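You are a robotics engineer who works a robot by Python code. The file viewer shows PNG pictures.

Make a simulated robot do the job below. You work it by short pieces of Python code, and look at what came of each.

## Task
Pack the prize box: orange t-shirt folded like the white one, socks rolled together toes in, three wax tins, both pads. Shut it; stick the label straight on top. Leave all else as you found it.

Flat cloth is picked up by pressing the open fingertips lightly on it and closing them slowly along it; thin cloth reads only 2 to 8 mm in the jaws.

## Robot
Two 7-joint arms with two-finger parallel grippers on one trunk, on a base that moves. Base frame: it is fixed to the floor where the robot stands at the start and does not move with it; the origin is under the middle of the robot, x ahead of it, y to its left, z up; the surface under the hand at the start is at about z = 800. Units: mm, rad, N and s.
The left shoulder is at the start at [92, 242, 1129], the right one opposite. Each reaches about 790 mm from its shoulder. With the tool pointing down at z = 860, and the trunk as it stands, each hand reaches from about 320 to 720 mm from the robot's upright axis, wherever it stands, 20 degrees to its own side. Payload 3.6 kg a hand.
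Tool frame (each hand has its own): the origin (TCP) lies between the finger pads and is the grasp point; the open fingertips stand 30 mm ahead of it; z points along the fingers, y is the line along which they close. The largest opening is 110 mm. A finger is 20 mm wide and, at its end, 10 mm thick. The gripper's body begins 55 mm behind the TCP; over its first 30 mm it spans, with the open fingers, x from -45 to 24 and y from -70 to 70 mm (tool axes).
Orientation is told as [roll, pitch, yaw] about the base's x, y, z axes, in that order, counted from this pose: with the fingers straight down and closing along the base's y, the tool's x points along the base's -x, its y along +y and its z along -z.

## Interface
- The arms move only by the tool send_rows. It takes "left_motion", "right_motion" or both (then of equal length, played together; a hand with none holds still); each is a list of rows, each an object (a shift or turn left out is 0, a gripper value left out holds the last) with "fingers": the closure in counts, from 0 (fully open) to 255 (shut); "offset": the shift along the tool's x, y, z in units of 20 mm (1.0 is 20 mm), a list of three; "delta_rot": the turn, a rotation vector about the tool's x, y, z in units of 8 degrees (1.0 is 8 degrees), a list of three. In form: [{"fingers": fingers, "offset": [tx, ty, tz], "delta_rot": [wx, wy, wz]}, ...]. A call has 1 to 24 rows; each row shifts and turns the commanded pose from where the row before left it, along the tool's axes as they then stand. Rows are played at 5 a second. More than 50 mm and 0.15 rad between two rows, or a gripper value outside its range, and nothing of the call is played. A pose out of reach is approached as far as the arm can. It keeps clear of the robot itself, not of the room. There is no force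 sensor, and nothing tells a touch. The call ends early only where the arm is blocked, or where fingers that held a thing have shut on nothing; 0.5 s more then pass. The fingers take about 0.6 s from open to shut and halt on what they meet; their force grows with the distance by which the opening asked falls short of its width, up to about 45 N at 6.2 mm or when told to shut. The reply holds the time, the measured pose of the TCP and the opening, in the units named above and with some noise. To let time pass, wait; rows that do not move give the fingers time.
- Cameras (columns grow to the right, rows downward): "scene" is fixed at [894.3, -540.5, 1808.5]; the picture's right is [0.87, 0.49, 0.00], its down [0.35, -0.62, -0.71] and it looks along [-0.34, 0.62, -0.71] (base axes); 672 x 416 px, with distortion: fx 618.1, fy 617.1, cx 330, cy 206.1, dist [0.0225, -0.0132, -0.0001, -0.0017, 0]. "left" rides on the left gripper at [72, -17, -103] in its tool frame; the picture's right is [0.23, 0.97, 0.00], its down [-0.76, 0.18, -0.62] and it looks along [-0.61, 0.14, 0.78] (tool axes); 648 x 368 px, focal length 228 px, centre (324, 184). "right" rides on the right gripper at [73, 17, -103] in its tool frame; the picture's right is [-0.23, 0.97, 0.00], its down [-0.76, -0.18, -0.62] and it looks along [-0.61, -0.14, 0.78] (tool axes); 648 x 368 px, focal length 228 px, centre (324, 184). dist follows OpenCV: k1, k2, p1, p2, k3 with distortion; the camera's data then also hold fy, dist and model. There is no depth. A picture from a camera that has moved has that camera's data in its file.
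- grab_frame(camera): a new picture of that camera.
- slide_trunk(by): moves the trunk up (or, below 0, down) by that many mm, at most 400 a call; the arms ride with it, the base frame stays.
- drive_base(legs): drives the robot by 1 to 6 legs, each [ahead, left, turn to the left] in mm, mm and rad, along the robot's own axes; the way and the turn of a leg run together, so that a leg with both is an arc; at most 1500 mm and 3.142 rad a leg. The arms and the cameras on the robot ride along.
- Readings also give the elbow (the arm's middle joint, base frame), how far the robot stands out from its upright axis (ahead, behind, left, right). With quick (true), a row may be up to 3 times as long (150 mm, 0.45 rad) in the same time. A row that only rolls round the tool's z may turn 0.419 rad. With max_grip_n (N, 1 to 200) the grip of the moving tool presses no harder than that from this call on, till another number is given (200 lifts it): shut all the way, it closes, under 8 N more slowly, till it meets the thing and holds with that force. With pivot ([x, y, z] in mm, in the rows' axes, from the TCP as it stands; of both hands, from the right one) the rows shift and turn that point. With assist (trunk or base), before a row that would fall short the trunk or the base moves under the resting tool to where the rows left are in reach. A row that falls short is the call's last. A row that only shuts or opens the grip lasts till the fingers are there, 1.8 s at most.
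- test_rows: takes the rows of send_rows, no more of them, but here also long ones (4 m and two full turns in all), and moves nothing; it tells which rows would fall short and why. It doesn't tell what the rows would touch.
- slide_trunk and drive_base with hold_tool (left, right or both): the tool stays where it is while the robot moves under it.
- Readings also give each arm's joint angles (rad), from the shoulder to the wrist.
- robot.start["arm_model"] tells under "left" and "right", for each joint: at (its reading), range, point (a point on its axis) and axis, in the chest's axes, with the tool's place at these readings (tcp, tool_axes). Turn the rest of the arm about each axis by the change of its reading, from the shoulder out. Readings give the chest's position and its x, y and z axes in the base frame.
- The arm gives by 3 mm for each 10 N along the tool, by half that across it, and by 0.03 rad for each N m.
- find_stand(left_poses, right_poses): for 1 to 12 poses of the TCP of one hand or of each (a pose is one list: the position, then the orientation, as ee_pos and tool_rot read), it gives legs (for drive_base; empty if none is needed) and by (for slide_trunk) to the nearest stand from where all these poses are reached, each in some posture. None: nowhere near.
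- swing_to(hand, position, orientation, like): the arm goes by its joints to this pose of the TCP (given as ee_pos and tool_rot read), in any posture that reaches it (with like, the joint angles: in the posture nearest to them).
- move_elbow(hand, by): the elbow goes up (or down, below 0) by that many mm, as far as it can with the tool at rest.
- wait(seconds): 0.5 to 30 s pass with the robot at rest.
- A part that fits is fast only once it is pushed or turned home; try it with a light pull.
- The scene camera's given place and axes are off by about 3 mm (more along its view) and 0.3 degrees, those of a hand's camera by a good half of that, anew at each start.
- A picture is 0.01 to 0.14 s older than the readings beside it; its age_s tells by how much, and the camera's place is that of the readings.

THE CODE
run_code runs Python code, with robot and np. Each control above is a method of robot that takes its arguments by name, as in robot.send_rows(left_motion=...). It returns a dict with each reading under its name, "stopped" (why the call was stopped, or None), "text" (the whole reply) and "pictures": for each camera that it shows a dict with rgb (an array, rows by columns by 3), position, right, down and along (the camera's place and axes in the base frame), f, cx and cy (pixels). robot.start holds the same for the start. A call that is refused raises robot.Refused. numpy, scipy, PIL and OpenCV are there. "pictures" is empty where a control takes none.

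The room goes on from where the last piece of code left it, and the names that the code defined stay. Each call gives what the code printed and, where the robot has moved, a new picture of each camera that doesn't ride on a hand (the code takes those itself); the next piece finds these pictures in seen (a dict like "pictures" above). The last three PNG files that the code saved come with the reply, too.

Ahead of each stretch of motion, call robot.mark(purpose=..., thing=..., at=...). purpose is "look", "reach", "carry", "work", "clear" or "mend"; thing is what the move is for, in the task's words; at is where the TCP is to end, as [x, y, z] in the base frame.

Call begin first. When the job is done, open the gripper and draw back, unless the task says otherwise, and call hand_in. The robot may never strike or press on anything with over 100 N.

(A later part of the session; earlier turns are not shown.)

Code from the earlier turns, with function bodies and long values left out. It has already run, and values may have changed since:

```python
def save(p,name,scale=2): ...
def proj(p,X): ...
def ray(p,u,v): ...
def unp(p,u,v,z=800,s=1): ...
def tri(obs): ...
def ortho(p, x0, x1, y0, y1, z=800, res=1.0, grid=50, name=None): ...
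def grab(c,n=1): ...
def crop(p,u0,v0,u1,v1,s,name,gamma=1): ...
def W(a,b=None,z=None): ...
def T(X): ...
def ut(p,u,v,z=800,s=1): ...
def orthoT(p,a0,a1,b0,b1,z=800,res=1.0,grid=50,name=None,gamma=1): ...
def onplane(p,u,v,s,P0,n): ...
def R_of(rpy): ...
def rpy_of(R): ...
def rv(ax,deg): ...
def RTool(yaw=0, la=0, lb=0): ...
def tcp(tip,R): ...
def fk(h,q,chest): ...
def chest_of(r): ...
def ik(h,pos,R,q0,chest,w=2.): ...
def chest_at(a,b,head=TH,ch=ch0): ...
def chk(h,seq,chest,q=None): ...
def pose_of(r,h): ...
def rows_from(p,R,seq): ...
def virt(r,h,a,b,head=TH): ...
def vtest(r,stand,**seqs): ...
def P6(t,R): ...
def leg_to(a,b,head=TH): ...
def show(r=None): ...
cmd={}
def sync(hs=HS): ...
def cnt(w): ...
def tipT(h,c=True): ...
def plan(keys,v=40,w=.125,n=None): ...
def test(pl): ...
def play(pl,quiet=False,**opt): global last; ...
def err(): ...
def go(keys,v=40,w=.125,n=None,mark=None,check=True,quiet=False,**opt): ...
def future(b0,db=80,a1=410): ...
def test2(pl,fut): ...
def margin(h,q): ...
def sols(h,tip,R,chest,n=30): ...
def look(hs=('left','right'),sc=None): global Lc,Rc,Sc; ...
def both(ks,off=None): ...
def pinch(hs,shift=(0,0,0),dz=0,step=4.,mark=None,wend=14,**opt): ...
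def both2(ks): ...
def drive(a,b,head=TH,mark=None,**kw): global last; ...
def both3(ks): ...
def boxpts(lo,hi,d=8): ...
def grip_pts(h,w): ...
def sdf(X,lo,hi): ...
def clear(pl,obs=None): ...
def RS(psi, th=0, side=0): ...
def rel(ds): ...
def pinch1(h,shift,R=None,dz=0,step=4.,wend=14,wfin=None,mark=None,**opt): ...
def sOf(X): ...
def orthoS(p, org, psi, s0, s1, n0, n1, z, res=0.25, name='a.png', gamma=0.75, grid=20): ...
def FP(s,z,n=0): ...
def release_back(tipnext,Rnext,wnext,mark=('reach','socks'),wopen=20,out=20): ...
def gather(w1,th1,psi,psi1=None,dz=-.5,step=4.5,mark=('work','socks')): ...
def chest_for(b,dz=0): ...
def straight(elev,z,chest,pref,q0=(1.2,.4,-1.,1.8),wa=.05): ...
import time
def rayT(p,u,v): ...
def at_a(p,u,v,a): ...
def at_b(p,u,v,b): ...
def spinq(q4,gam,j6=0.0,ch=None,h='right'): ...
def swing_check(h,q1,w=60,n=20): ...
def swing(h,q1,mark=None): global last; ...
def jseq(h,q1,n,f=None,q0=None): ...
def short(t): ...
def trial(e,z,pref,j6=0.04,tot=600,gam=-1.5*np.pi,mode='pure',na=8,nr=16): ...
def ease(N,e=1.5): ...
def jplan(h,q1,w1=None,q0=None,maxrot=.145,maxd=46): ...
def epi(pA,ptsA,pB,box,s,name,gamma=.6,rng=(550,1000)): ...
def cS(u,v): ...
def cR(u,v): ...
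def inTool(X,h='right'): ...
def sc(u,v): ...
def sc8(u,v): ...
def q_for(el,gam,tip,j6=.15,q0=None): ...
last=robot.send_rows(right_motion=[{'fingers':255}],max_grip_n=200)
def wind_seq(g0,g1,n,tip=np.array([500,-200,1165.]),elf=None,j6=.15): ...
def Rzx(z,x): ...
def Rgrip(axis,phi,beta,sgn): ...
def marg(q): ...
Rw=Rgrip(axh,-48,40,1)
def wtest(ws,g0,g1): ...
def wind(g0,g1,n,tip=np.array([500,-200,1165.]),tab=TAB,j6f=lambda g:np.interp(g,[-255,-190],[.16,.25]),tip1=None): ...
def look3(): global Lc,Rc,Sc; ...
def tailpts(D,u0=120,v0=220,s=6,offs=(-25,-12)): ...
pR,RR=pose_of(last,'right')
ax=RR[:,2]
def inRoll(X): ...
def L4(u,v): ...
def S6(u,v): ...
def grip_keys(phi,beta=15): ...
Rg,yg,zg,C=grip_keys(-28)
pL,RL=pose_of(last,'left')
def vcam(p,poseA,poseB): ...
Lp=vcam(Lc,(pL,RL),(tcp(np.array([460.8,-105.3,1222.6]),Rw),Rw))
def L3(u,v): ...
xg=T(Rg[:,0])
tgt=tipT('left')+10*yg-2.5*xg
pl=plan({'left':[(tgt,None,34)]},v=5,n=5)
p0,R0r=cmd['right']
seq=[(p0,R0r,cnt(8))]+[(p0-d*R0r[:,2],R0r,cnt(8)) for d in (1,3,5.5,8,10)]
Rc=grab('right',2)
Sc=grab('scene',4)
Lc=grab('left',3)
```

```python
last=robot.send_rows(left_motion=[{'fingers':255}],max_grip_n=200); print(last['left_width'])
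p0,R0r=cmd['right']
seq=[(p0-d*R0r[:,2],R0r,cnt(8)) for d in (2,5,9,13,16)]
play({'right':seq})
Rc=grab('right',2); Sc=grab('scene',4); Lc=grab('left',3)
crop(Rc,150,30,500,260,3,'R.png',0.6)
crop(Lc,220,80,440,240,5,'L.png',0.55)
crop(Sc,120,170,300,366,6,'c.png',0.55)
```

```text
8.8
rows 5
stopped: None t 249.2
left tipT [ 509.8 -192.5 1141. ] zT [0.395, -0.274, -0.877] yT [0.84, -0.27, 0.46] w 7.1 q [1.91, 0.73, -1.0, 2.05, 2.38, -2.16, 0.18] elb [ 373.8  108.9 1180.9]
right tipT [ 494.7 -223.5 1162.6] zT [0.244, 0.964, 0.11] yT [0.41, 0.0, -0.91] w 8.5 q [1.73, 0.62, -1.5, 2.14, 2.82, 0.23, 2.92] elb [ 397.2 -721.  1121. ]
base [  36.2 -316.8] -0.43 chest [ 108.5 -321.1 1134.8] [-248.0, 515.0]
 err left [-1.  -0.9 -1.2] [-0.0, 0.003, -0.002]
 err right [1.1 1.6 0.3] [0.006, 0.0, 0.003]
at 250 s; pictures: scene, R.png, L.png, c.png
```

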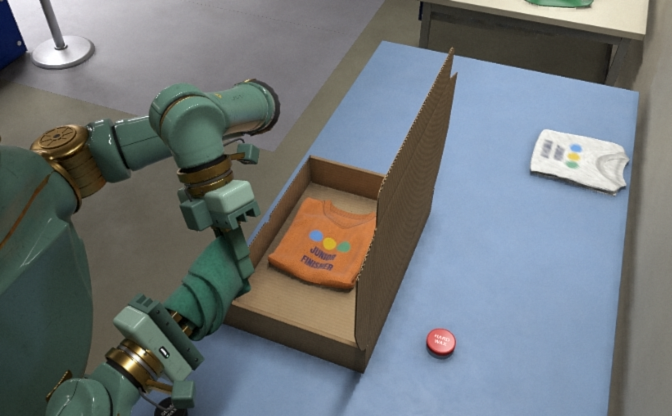

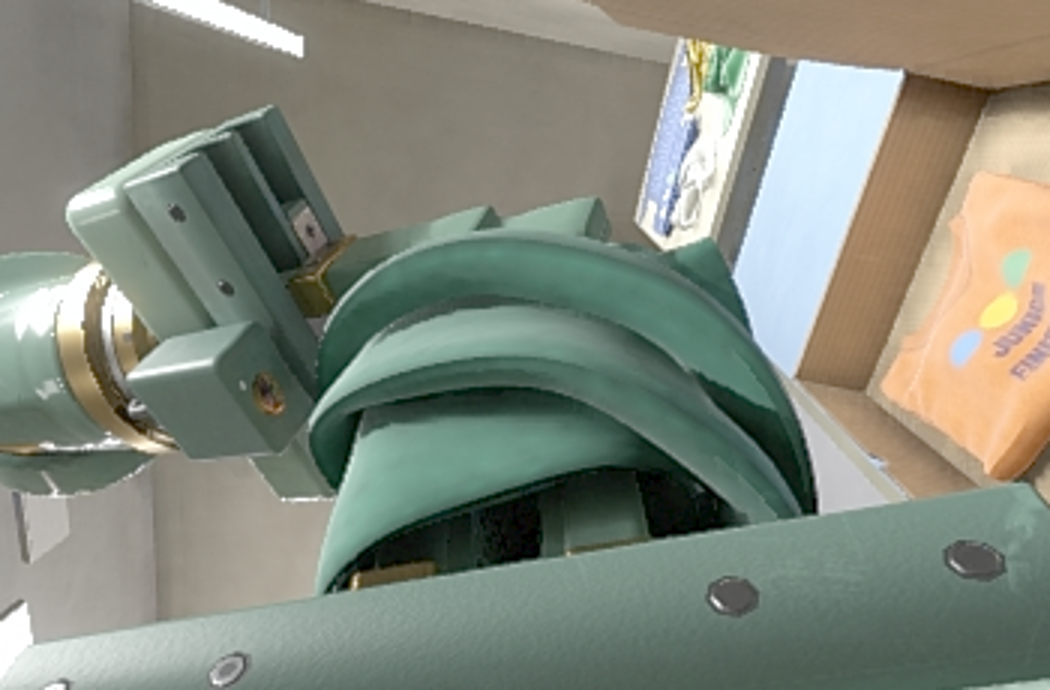

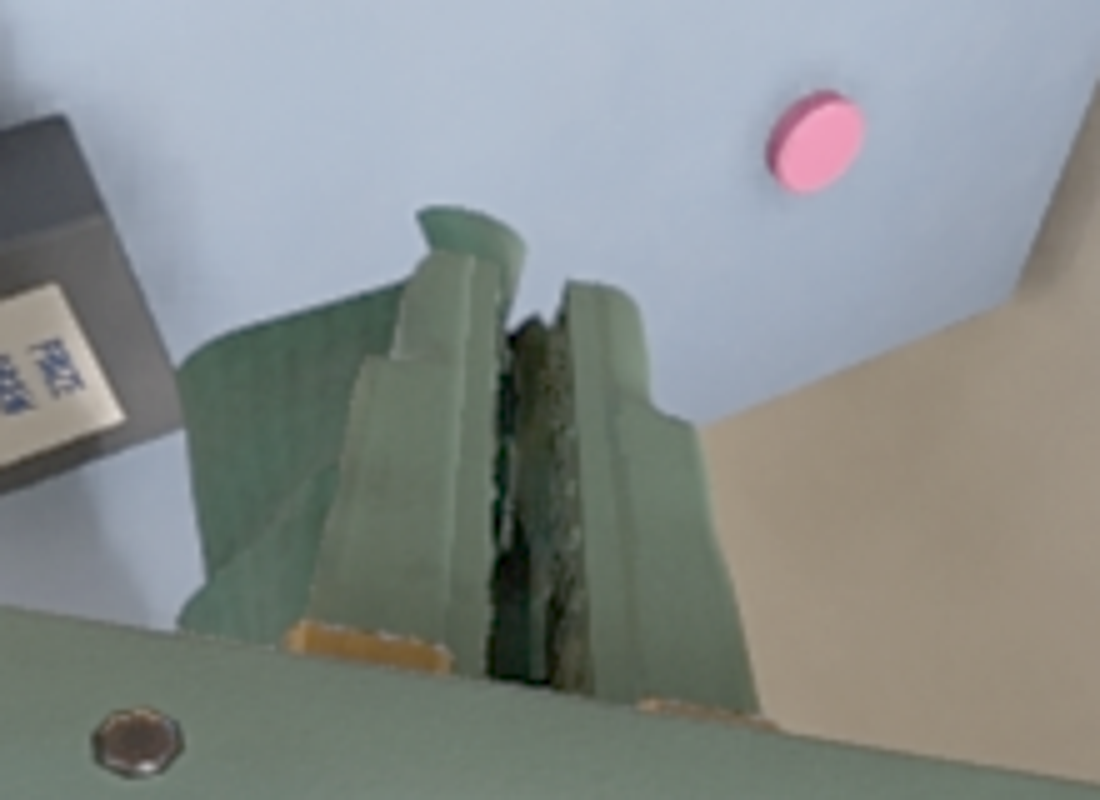

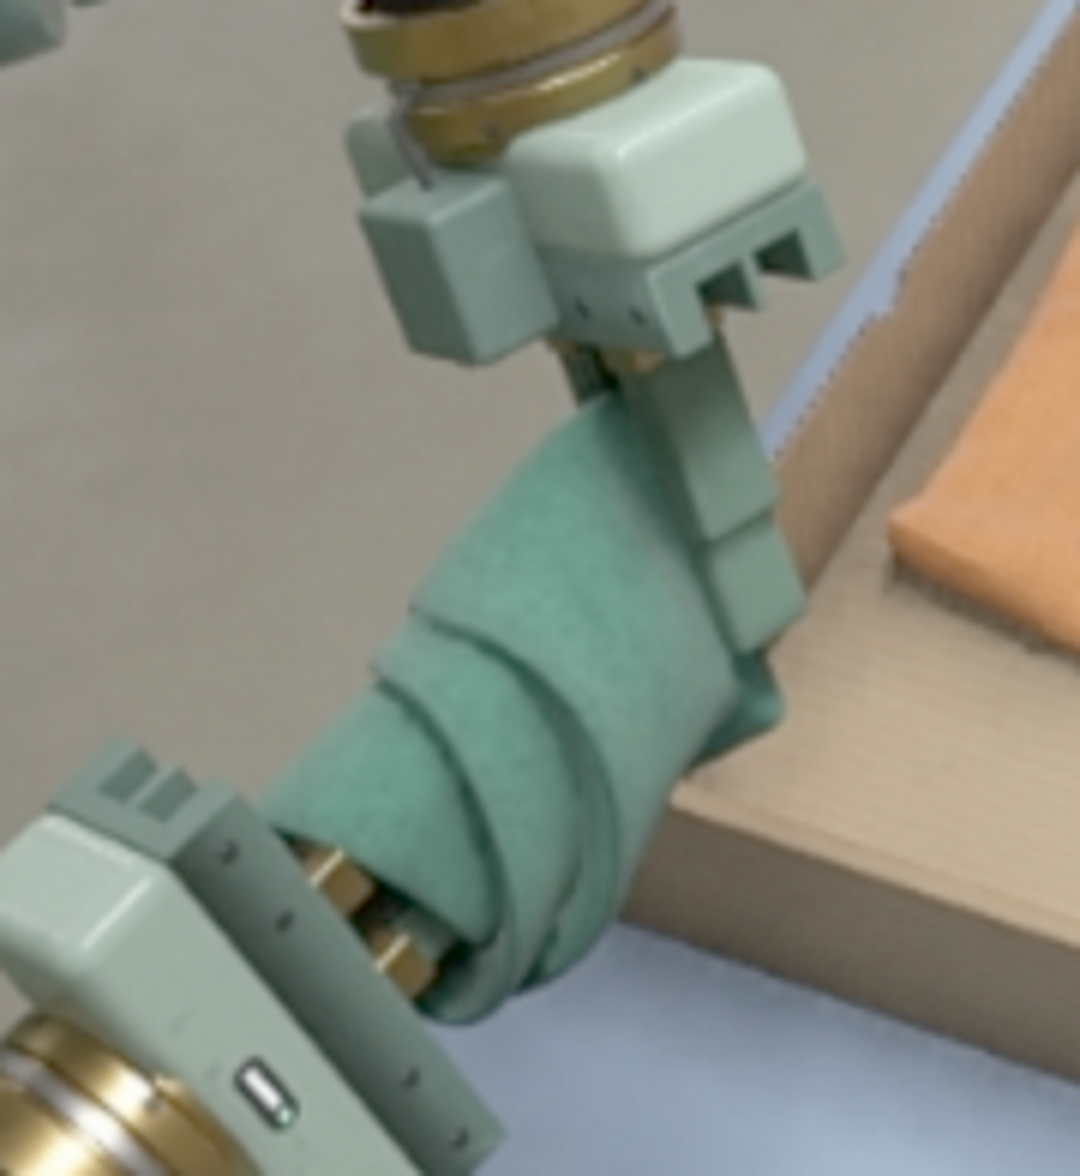

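```python
robot.mark(purpose='work',thing='socks: slacken the core',at=[round(float(x),1) for x in cmd['right'][0]+15*cmd['right'][1][:,2]])
p0,R0r=cmd['right']
ss=ease(6)
seq=[(p0+15*min(1,s*1.6)*R0r[:,2],R0r@rv([0,0,1],-35*s),cnt(8 if i<2 else 13)) for i,s in enumerate(ss)]
print(test({'right':seq}))
play({'right':seq})
def look4(g=.55):
    global Rc,Sc,Lc
    Rc=grab('right',2); Sc=grab('scene',4); Lc=grab('left',3)
    crop(Rc,150,30,500,260,3,'R.png',0.45)
    crop(Lc,220,80,440,240,5,'L.png',g)
    crop(Sc,120,190,300,386,6,'c.png',0.55)
look4()
```

```text
every row is in reach
rows 6
stopped: None t 251.8
left tipT [ 511.8 -189.7 1142.8] zT [0.402, -0.269, -0.875] yT [0.84, -0.27, 0.47] w 7.5 q [1.91, 0.73, -1.0, 2.05, 2.38, -2.16, 0.18] elb [ 372.8  109.  1181.9]
right tipT [ 496.3 -211.8 1163. ] zT [0.241, 0.965, 0.1] yT [0.84, -0.15, -0.53] w 12.2 q [1.83, 0.58, -1.6, 2.12, 2.57, 0.28, 2.6] elb [ 402.4 -711.6 1146.8]
base [  36.2 -316.8] -0.43 chest [ 108.5 -321.1 1134.8] [-248.0, 515.0]
 err left [0.9 1.9 0.7] [0.002, -0.003, 0.006]
 err right [-0.9 -1.2 -0.9] [-0.003, 0.006, 0.006]
at 253 s; pictures: scene, R.png, L.png, c.png
```

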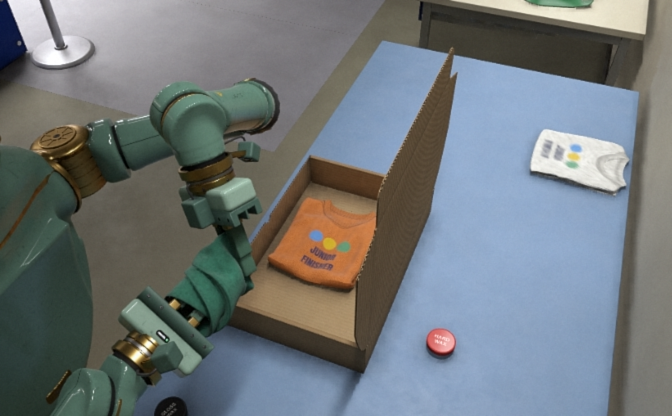

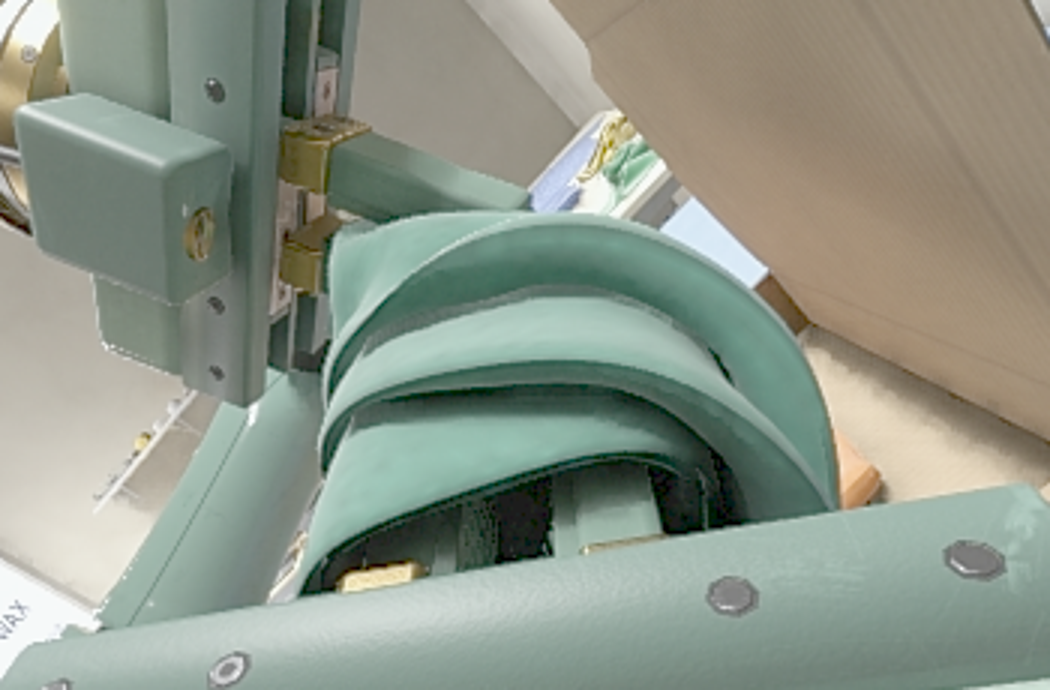

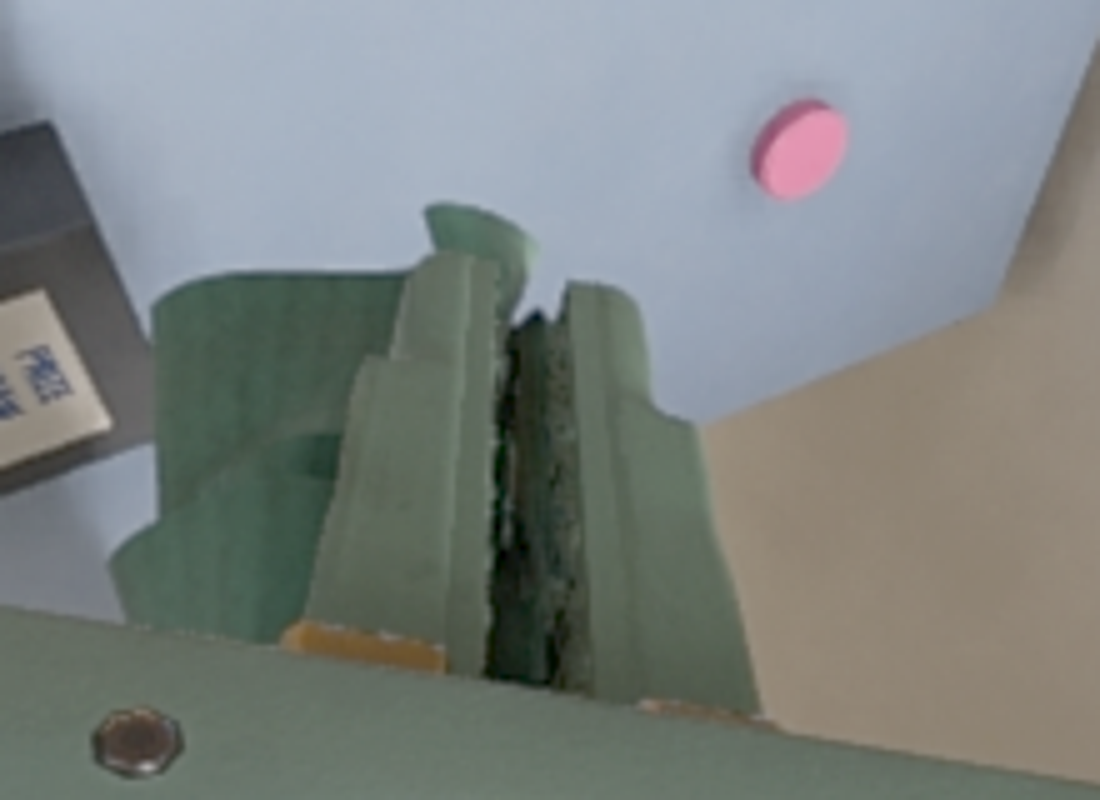

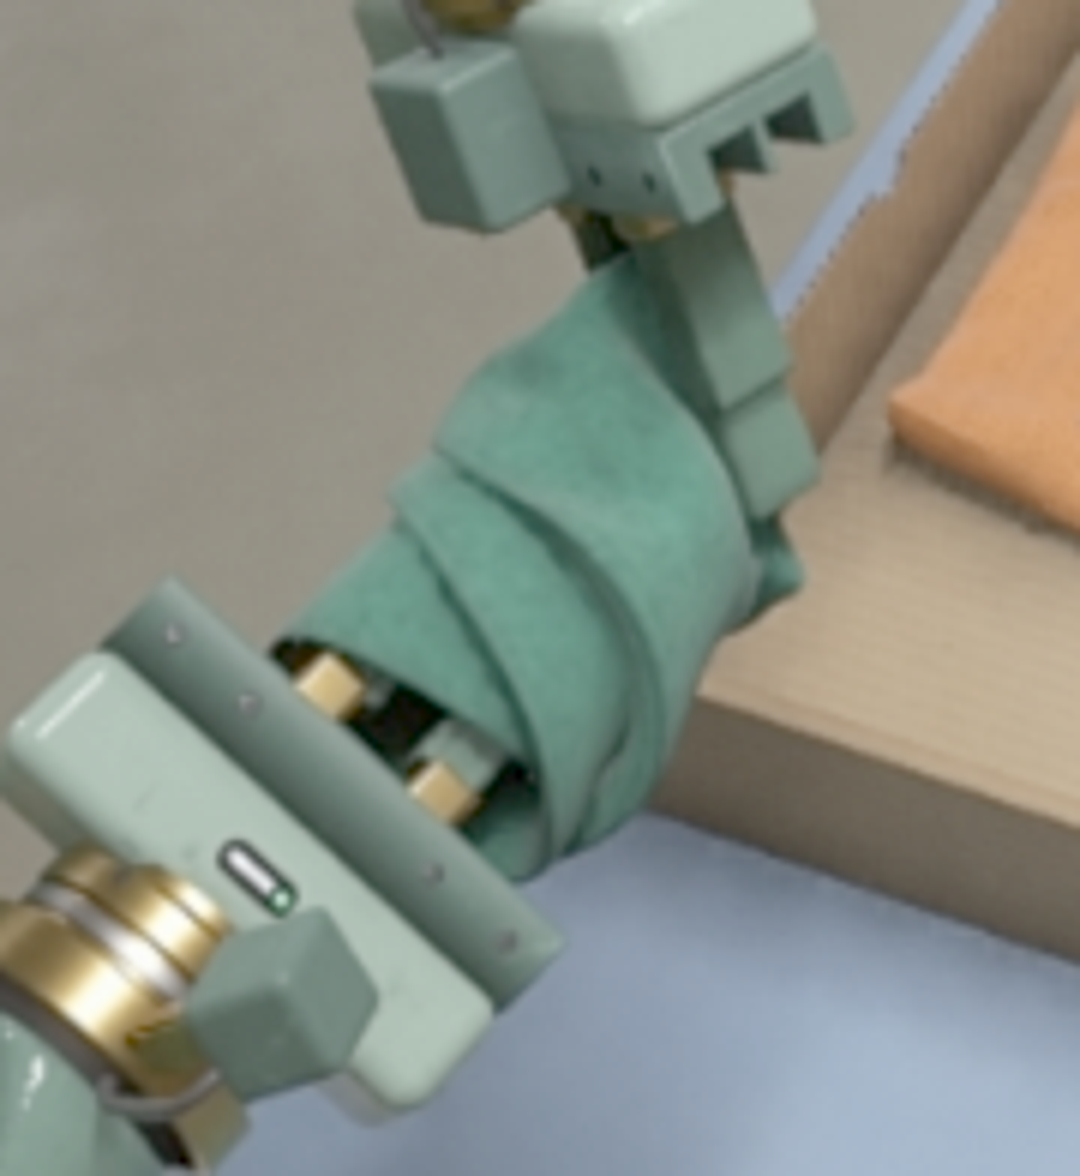

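```python
robot.mark(purpose='clear',thing='socks: draw fingers out of the roll',at=[round(float(x),1) for x in cmd['right'][0]-100*cmd['right'][1][:,2]])
p0,R0r=cmd['right']
seq=[(p0-18*s*R0r[:,2],R0r,cnt(13)) for s in ease(5)]
play({'right':seq}); look4()
```

```text
rows 5
stopped: None t 254.1
left tipT [ 510.4 -191.7 1142. ] zT [0.397, -0.275, -0.876] yT [0.84, -0.27, 0.47] w 7.1 q [1.91, 0.73, -1.0, 2.05, 2.38, -2.16, 0.18] elb [ 373.9  109.  1181. ]
right tipT [ 493.7 -228.2 1161.9] zT [0.243, 0.965, 0.102] yT [0.84, -0.16, -0.53] w 12.6 q [1.81, 0.64, -1.59, 2.15, 2.56, 0.25, 2.6] elb [ 393.6 -726.6 1141.9]
base [  36.2 -316.8] -0.43 chest [ 108.6 -321.  1134.8] [-248.0, 515.0]
 err left [-0.5 -0.1 -0.1] [-0.003, 0.002, 0.001]
 err right [ 0.9 -0.2 -0. ] [-0.002, 0.006, 0.004]
at 255 s; pictures: scene, R.png, L.png, c.png
```

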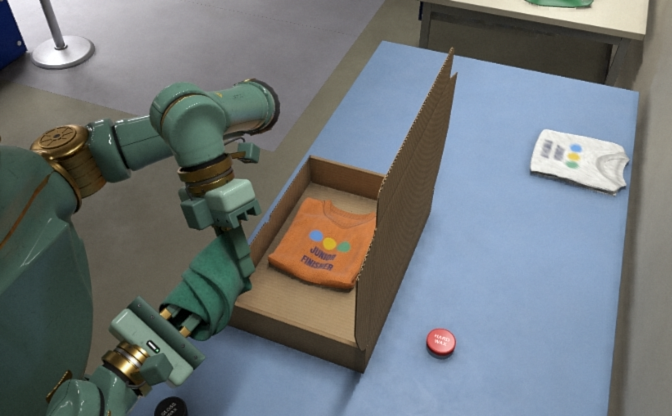

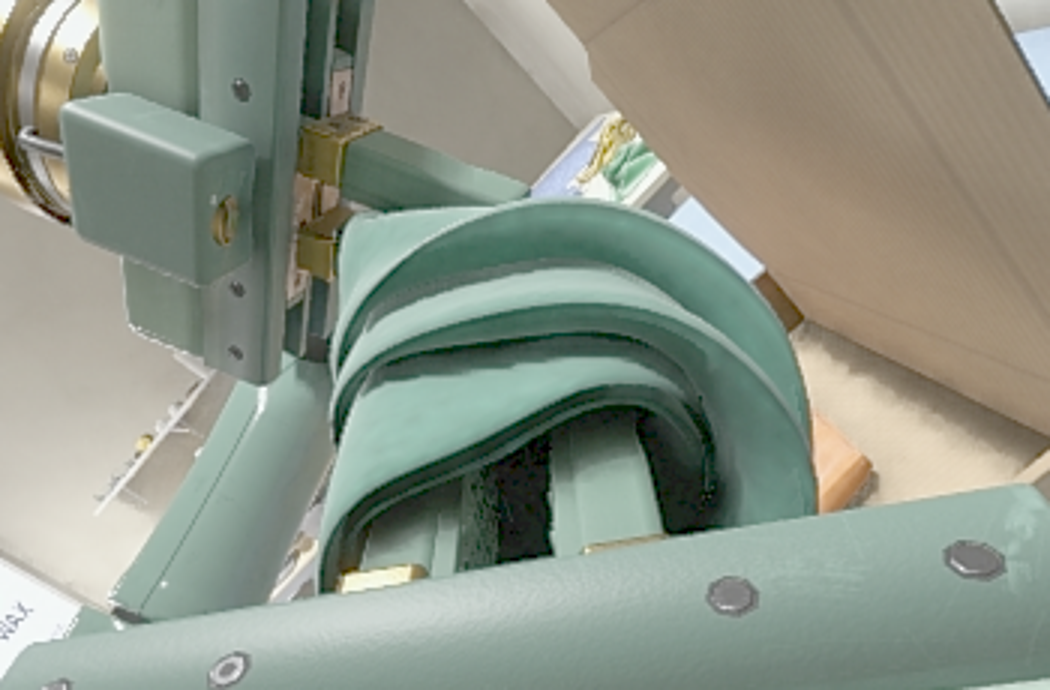

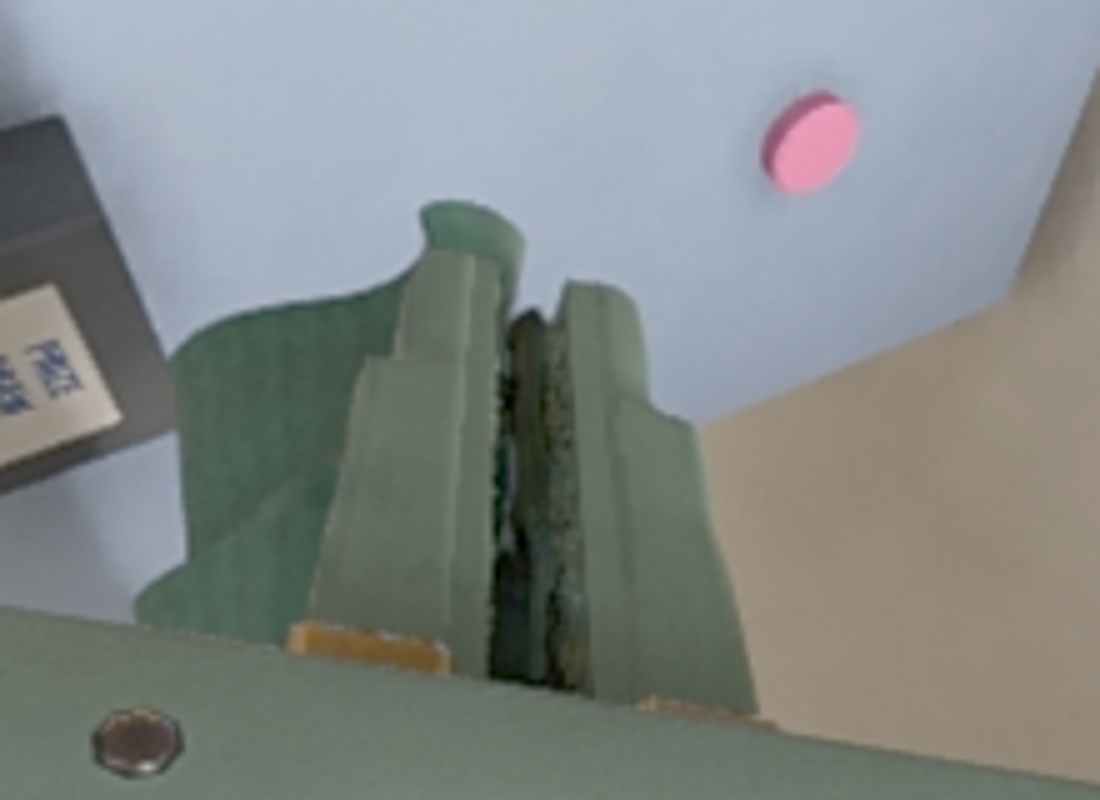

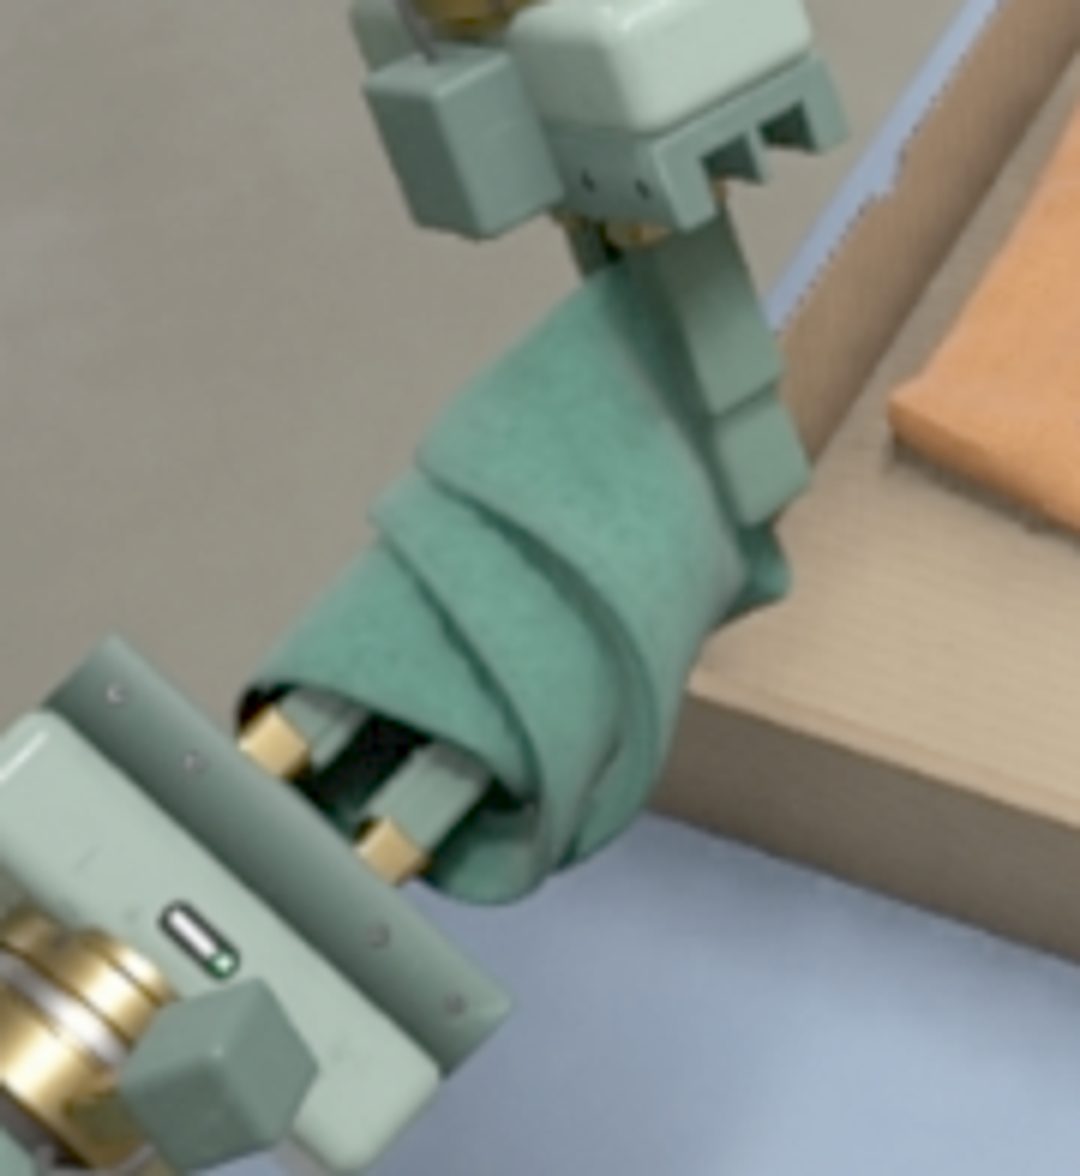

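```python
p0,R0r=cmd['right']
seq=[(p0-36*s*R0r[:,2],R0r,cnt(13)) for s in ease(6)]
print(test({'right':seq}))
play({'right':seq}); look4()
```

```text
every row is in reach
rows 6
stopped: None t 258.9
left tipT [ 510.5 -191.3 1141.8] zT [0.396, -0.272, -0.877] yT [0.84, -0.27, 0.46] w 7.1 q [1.91, 0.73, -1.0, 2.05, 2.39, -2.16, 0.18] elb [ 373.7  108.9 1182. ]
right tipT [ 484.8 -263.1 1158.7] zT [0.243, 0.965, 0.102] yT [0.84, -0.16, -0.53] w 12.6 q [1.77, 0.76, -1.55, 2.23, 2.56, 0.19, 2.62] elb [ 371.5 -759.1 1131.9]
base [  36.2 -316.8] -0.43 chest [ 108.6 -321.  1134.8] [-248.0, 515.0]
 err left [-0.3  0.3 -0.4] [0.002, 0.002, -0.001]
 err right [ 0.8 -0.5  0.5] [-0.001, 0.004, 0.004]
at 259 s; pictures: scene, R.png, L.png, c.png
```

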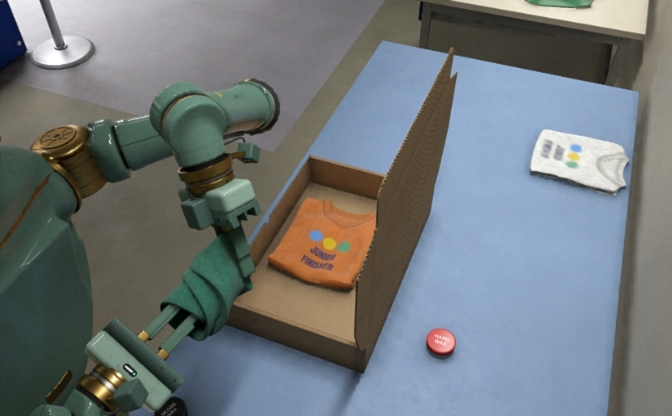

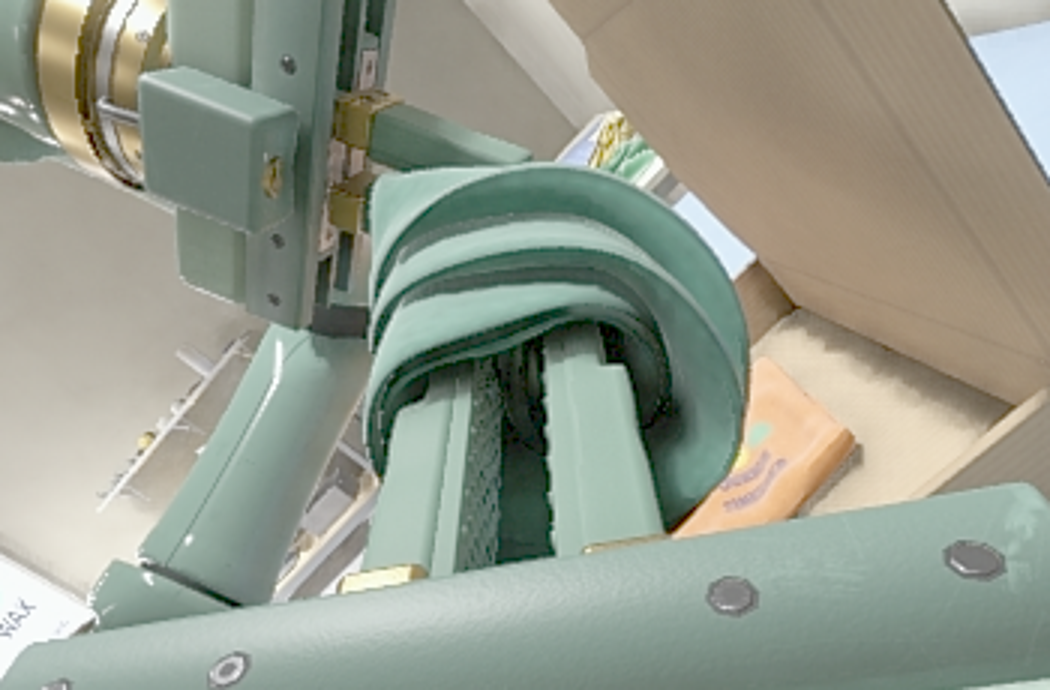

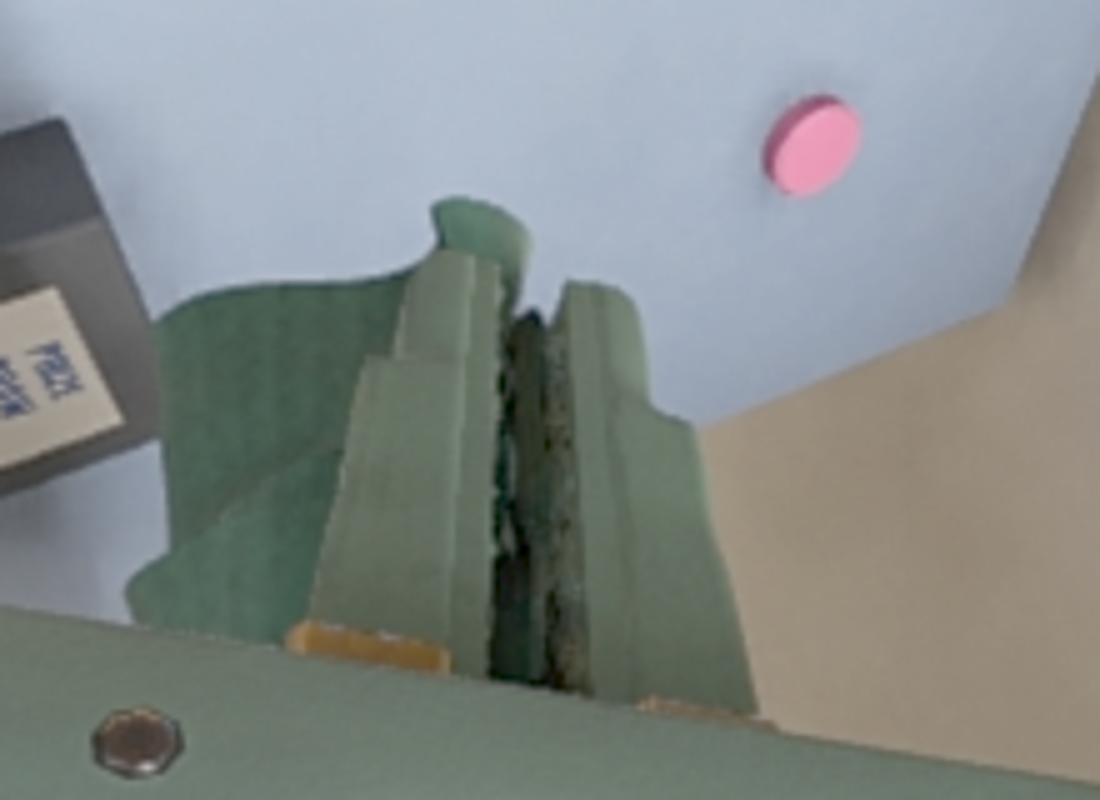

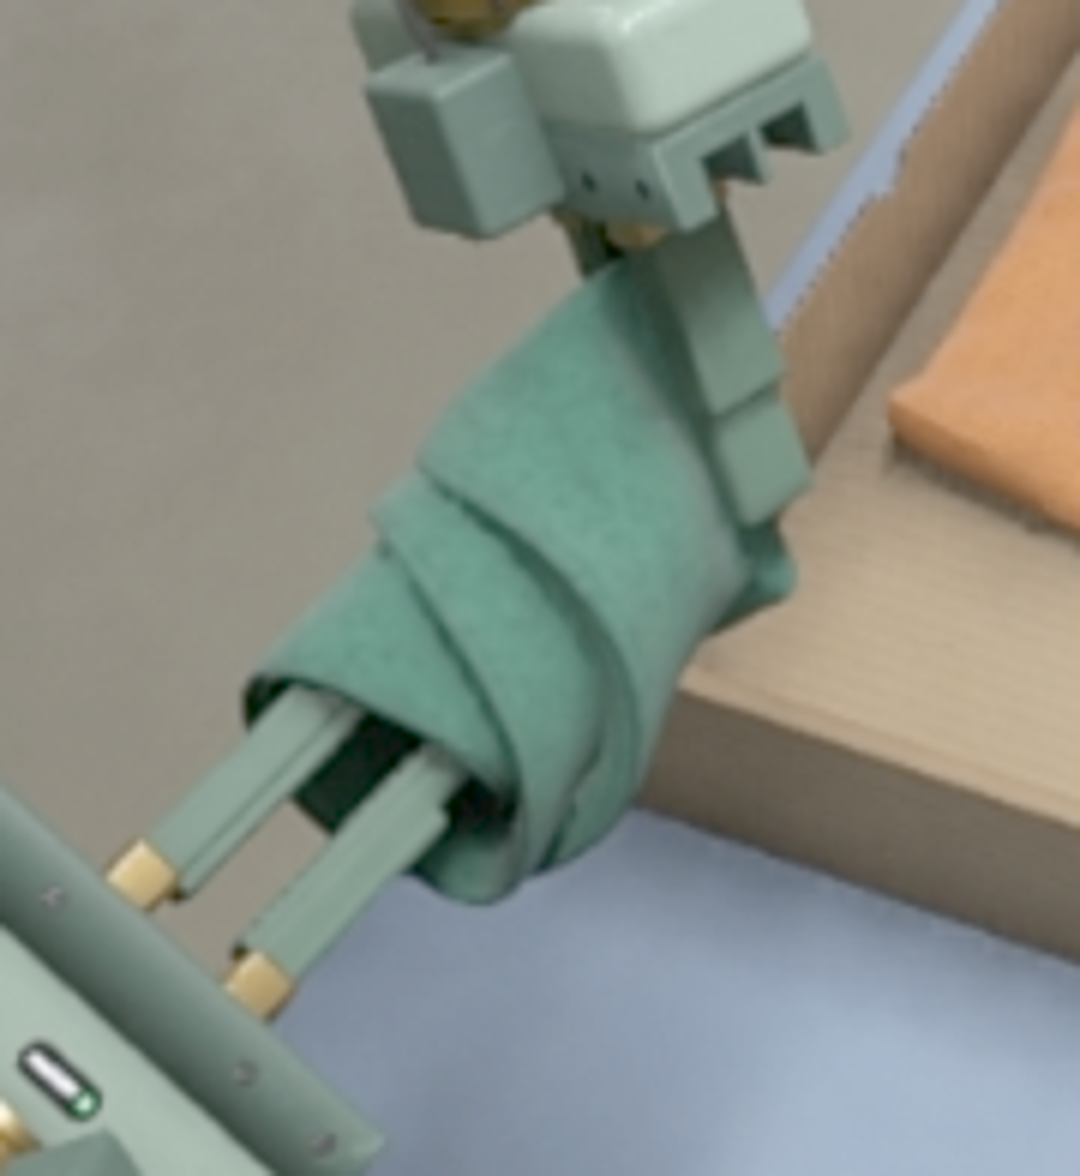

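```python
axT=T(cmd['right'][1][:,2])
ok=go({'left':[(tipT('left')+45*axT+[0,0,-3],None)],'right':[(tipT('right')-15*axT,None)]},v=14,mark=('carry','socks (roll)','left'))
time.sleep(.5)
Rc=grab('right',3); Sc=grab('scene',4); Lc=grab('left',3)
crop(Rc,200,30,460,220,4,'R.png',0.5)
crop(Lc,180,80,440,260,4,'L.png',.55)
crop(Sc,150,170,330,366,6,'c.png',0.55)
```

```text
rows 6
stopped: None t 260.4
left tipT [ 522.  -148.5 1143.8] zT [0.395, -0.273, -0.877] yT [0.84, -0.27, 0.46] w 7.1 q [1.87, 0.83, -0.96, 2.02, 2.41, -2.17, 0.06] elb [ 353.7  134.5 1171. ]
right tipT [ 481.  -277.8 1156.2] zT [0.245, 0.964, 0.102] yT [0.84, -0.16, -0.53] w 12.6 q [1.74, 0.82, -1.52, 2.26, 2.55, 0.16, 2.63] elb [ 359.9 -771.7 1126. ]
base [  36.2 -316.8] -0.43 chest [ 108.6 -321.  1134.8] [-248.0, 515.0]
 err left [ 0.1 -0.3 -0.1] [-0.0, 0.003, -0.001]
 err right [ 0.7 -0.7 -0.4] [-0.002, 0.006, 0.002]
at 262 s; pictures: scene, R.png, L.png, c.png
```

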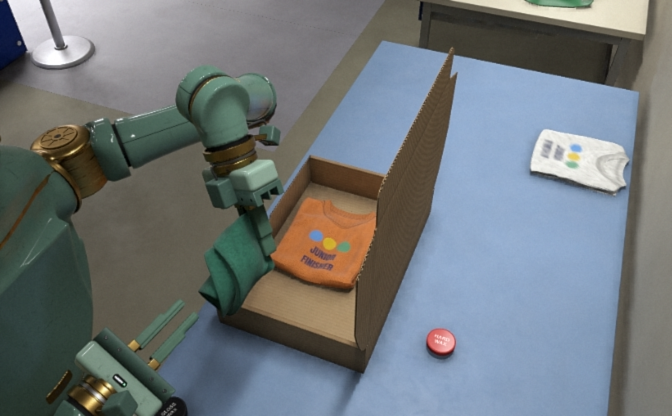

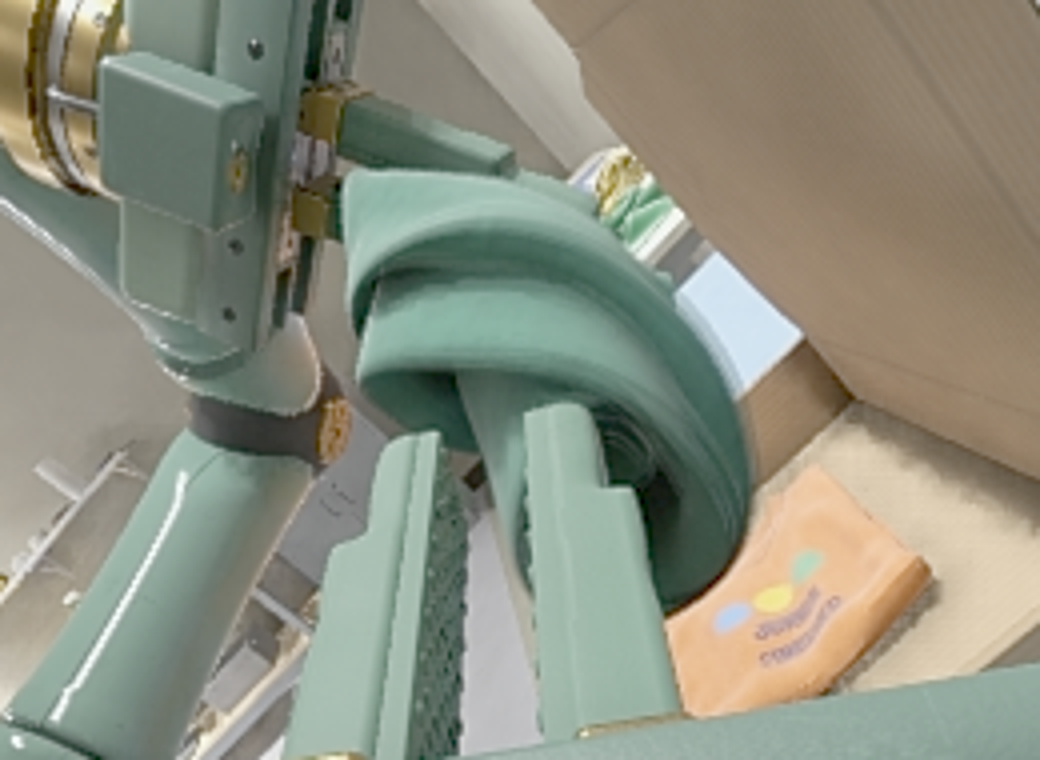

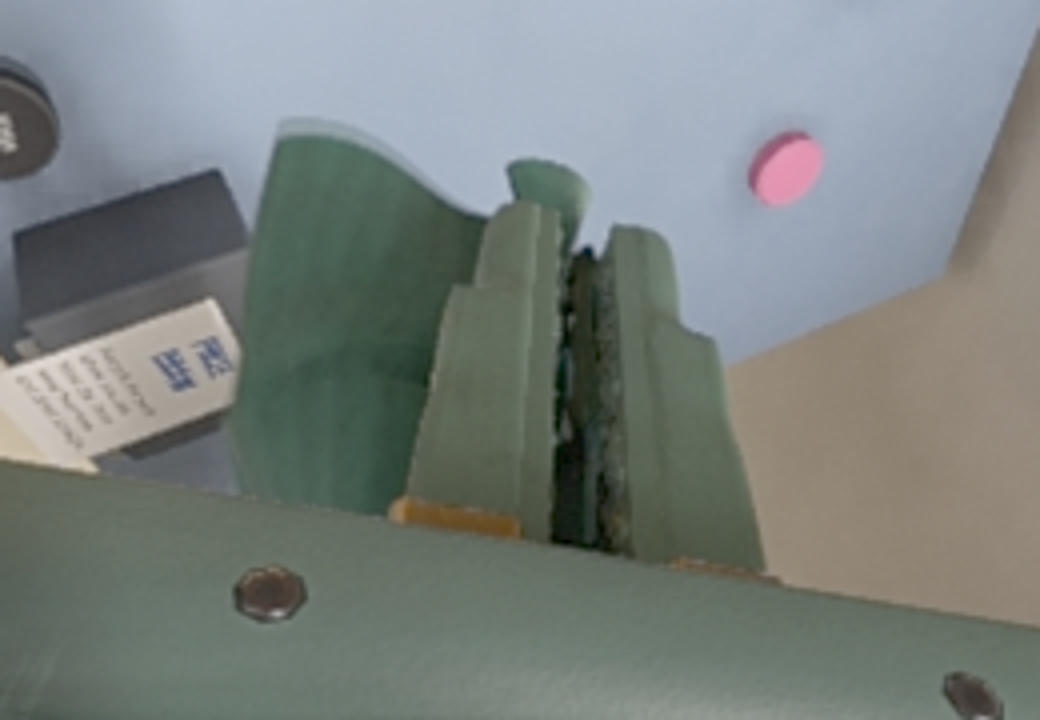

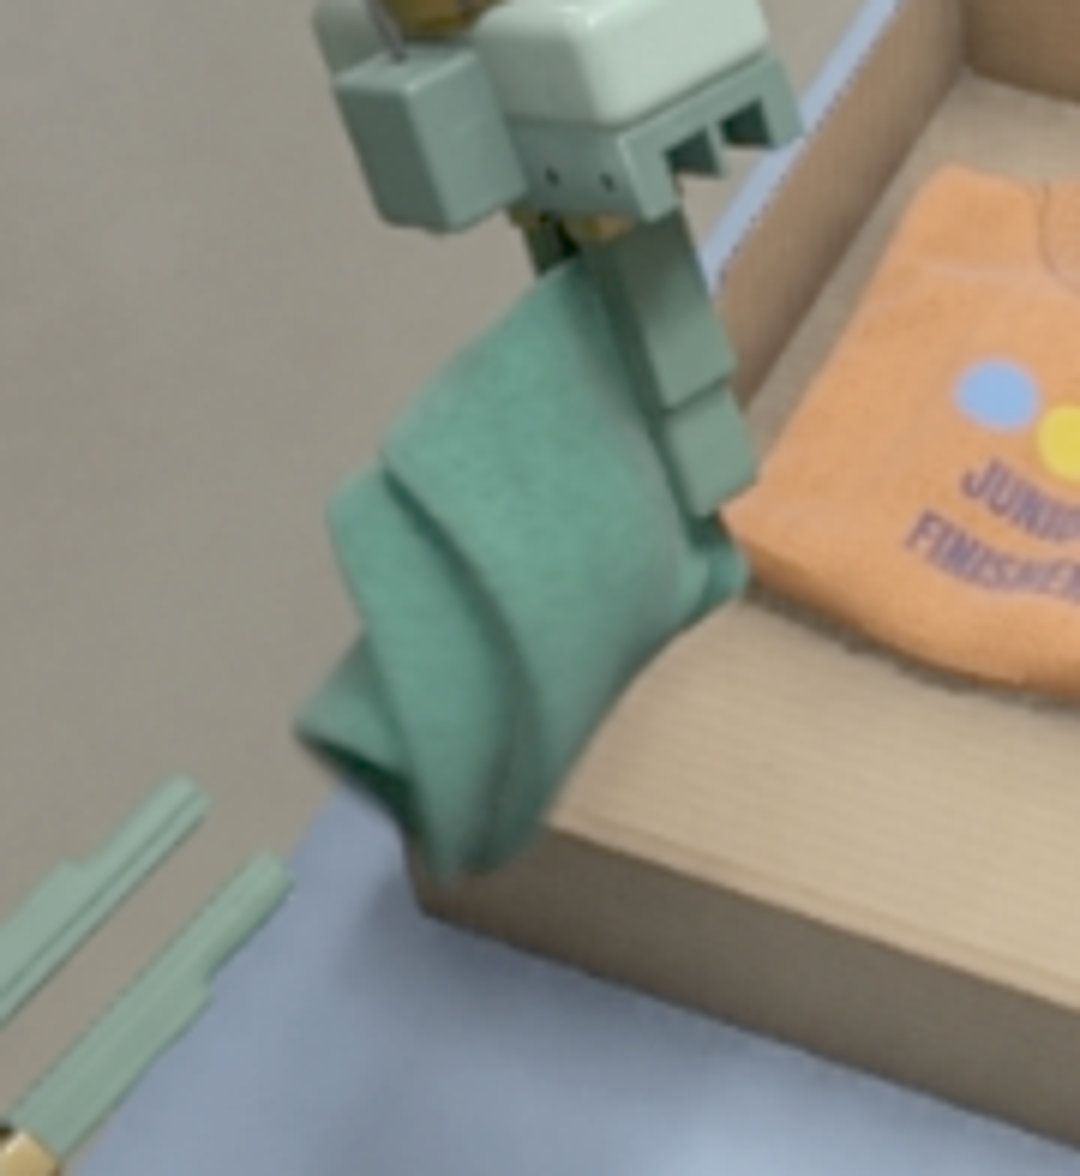

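```python
Rc=grab('right',3); Sc=grab('scene',4); Lc=grab('left',3)
crop(Rc,200,30,460,220,4,'R.png',0.5)
crop(Sc,150,170,330,366,6,'c.png',0.55)
def S6b(u,v): return (150+(u+.5)/6-.5,170+(v+.5)/6-.5)
def R4c(u,v): return (200+(u+.5)/4-.5,30+(v+.5)/4-.5)
pS={k:S6b(*v) for k,v in {'core_top':(297,728),'low':(445,878),'inner_edge':(330,505),'outer_edge':(382,455),'side':(560,800),'cufftip':(742,580)}.items()}
epi(Sc,pS,Rc,(200,30,460,220),4,'d.png',gamma=.5)
```

```text
at 262 s; pictures: R.png, c.png, d.png
```

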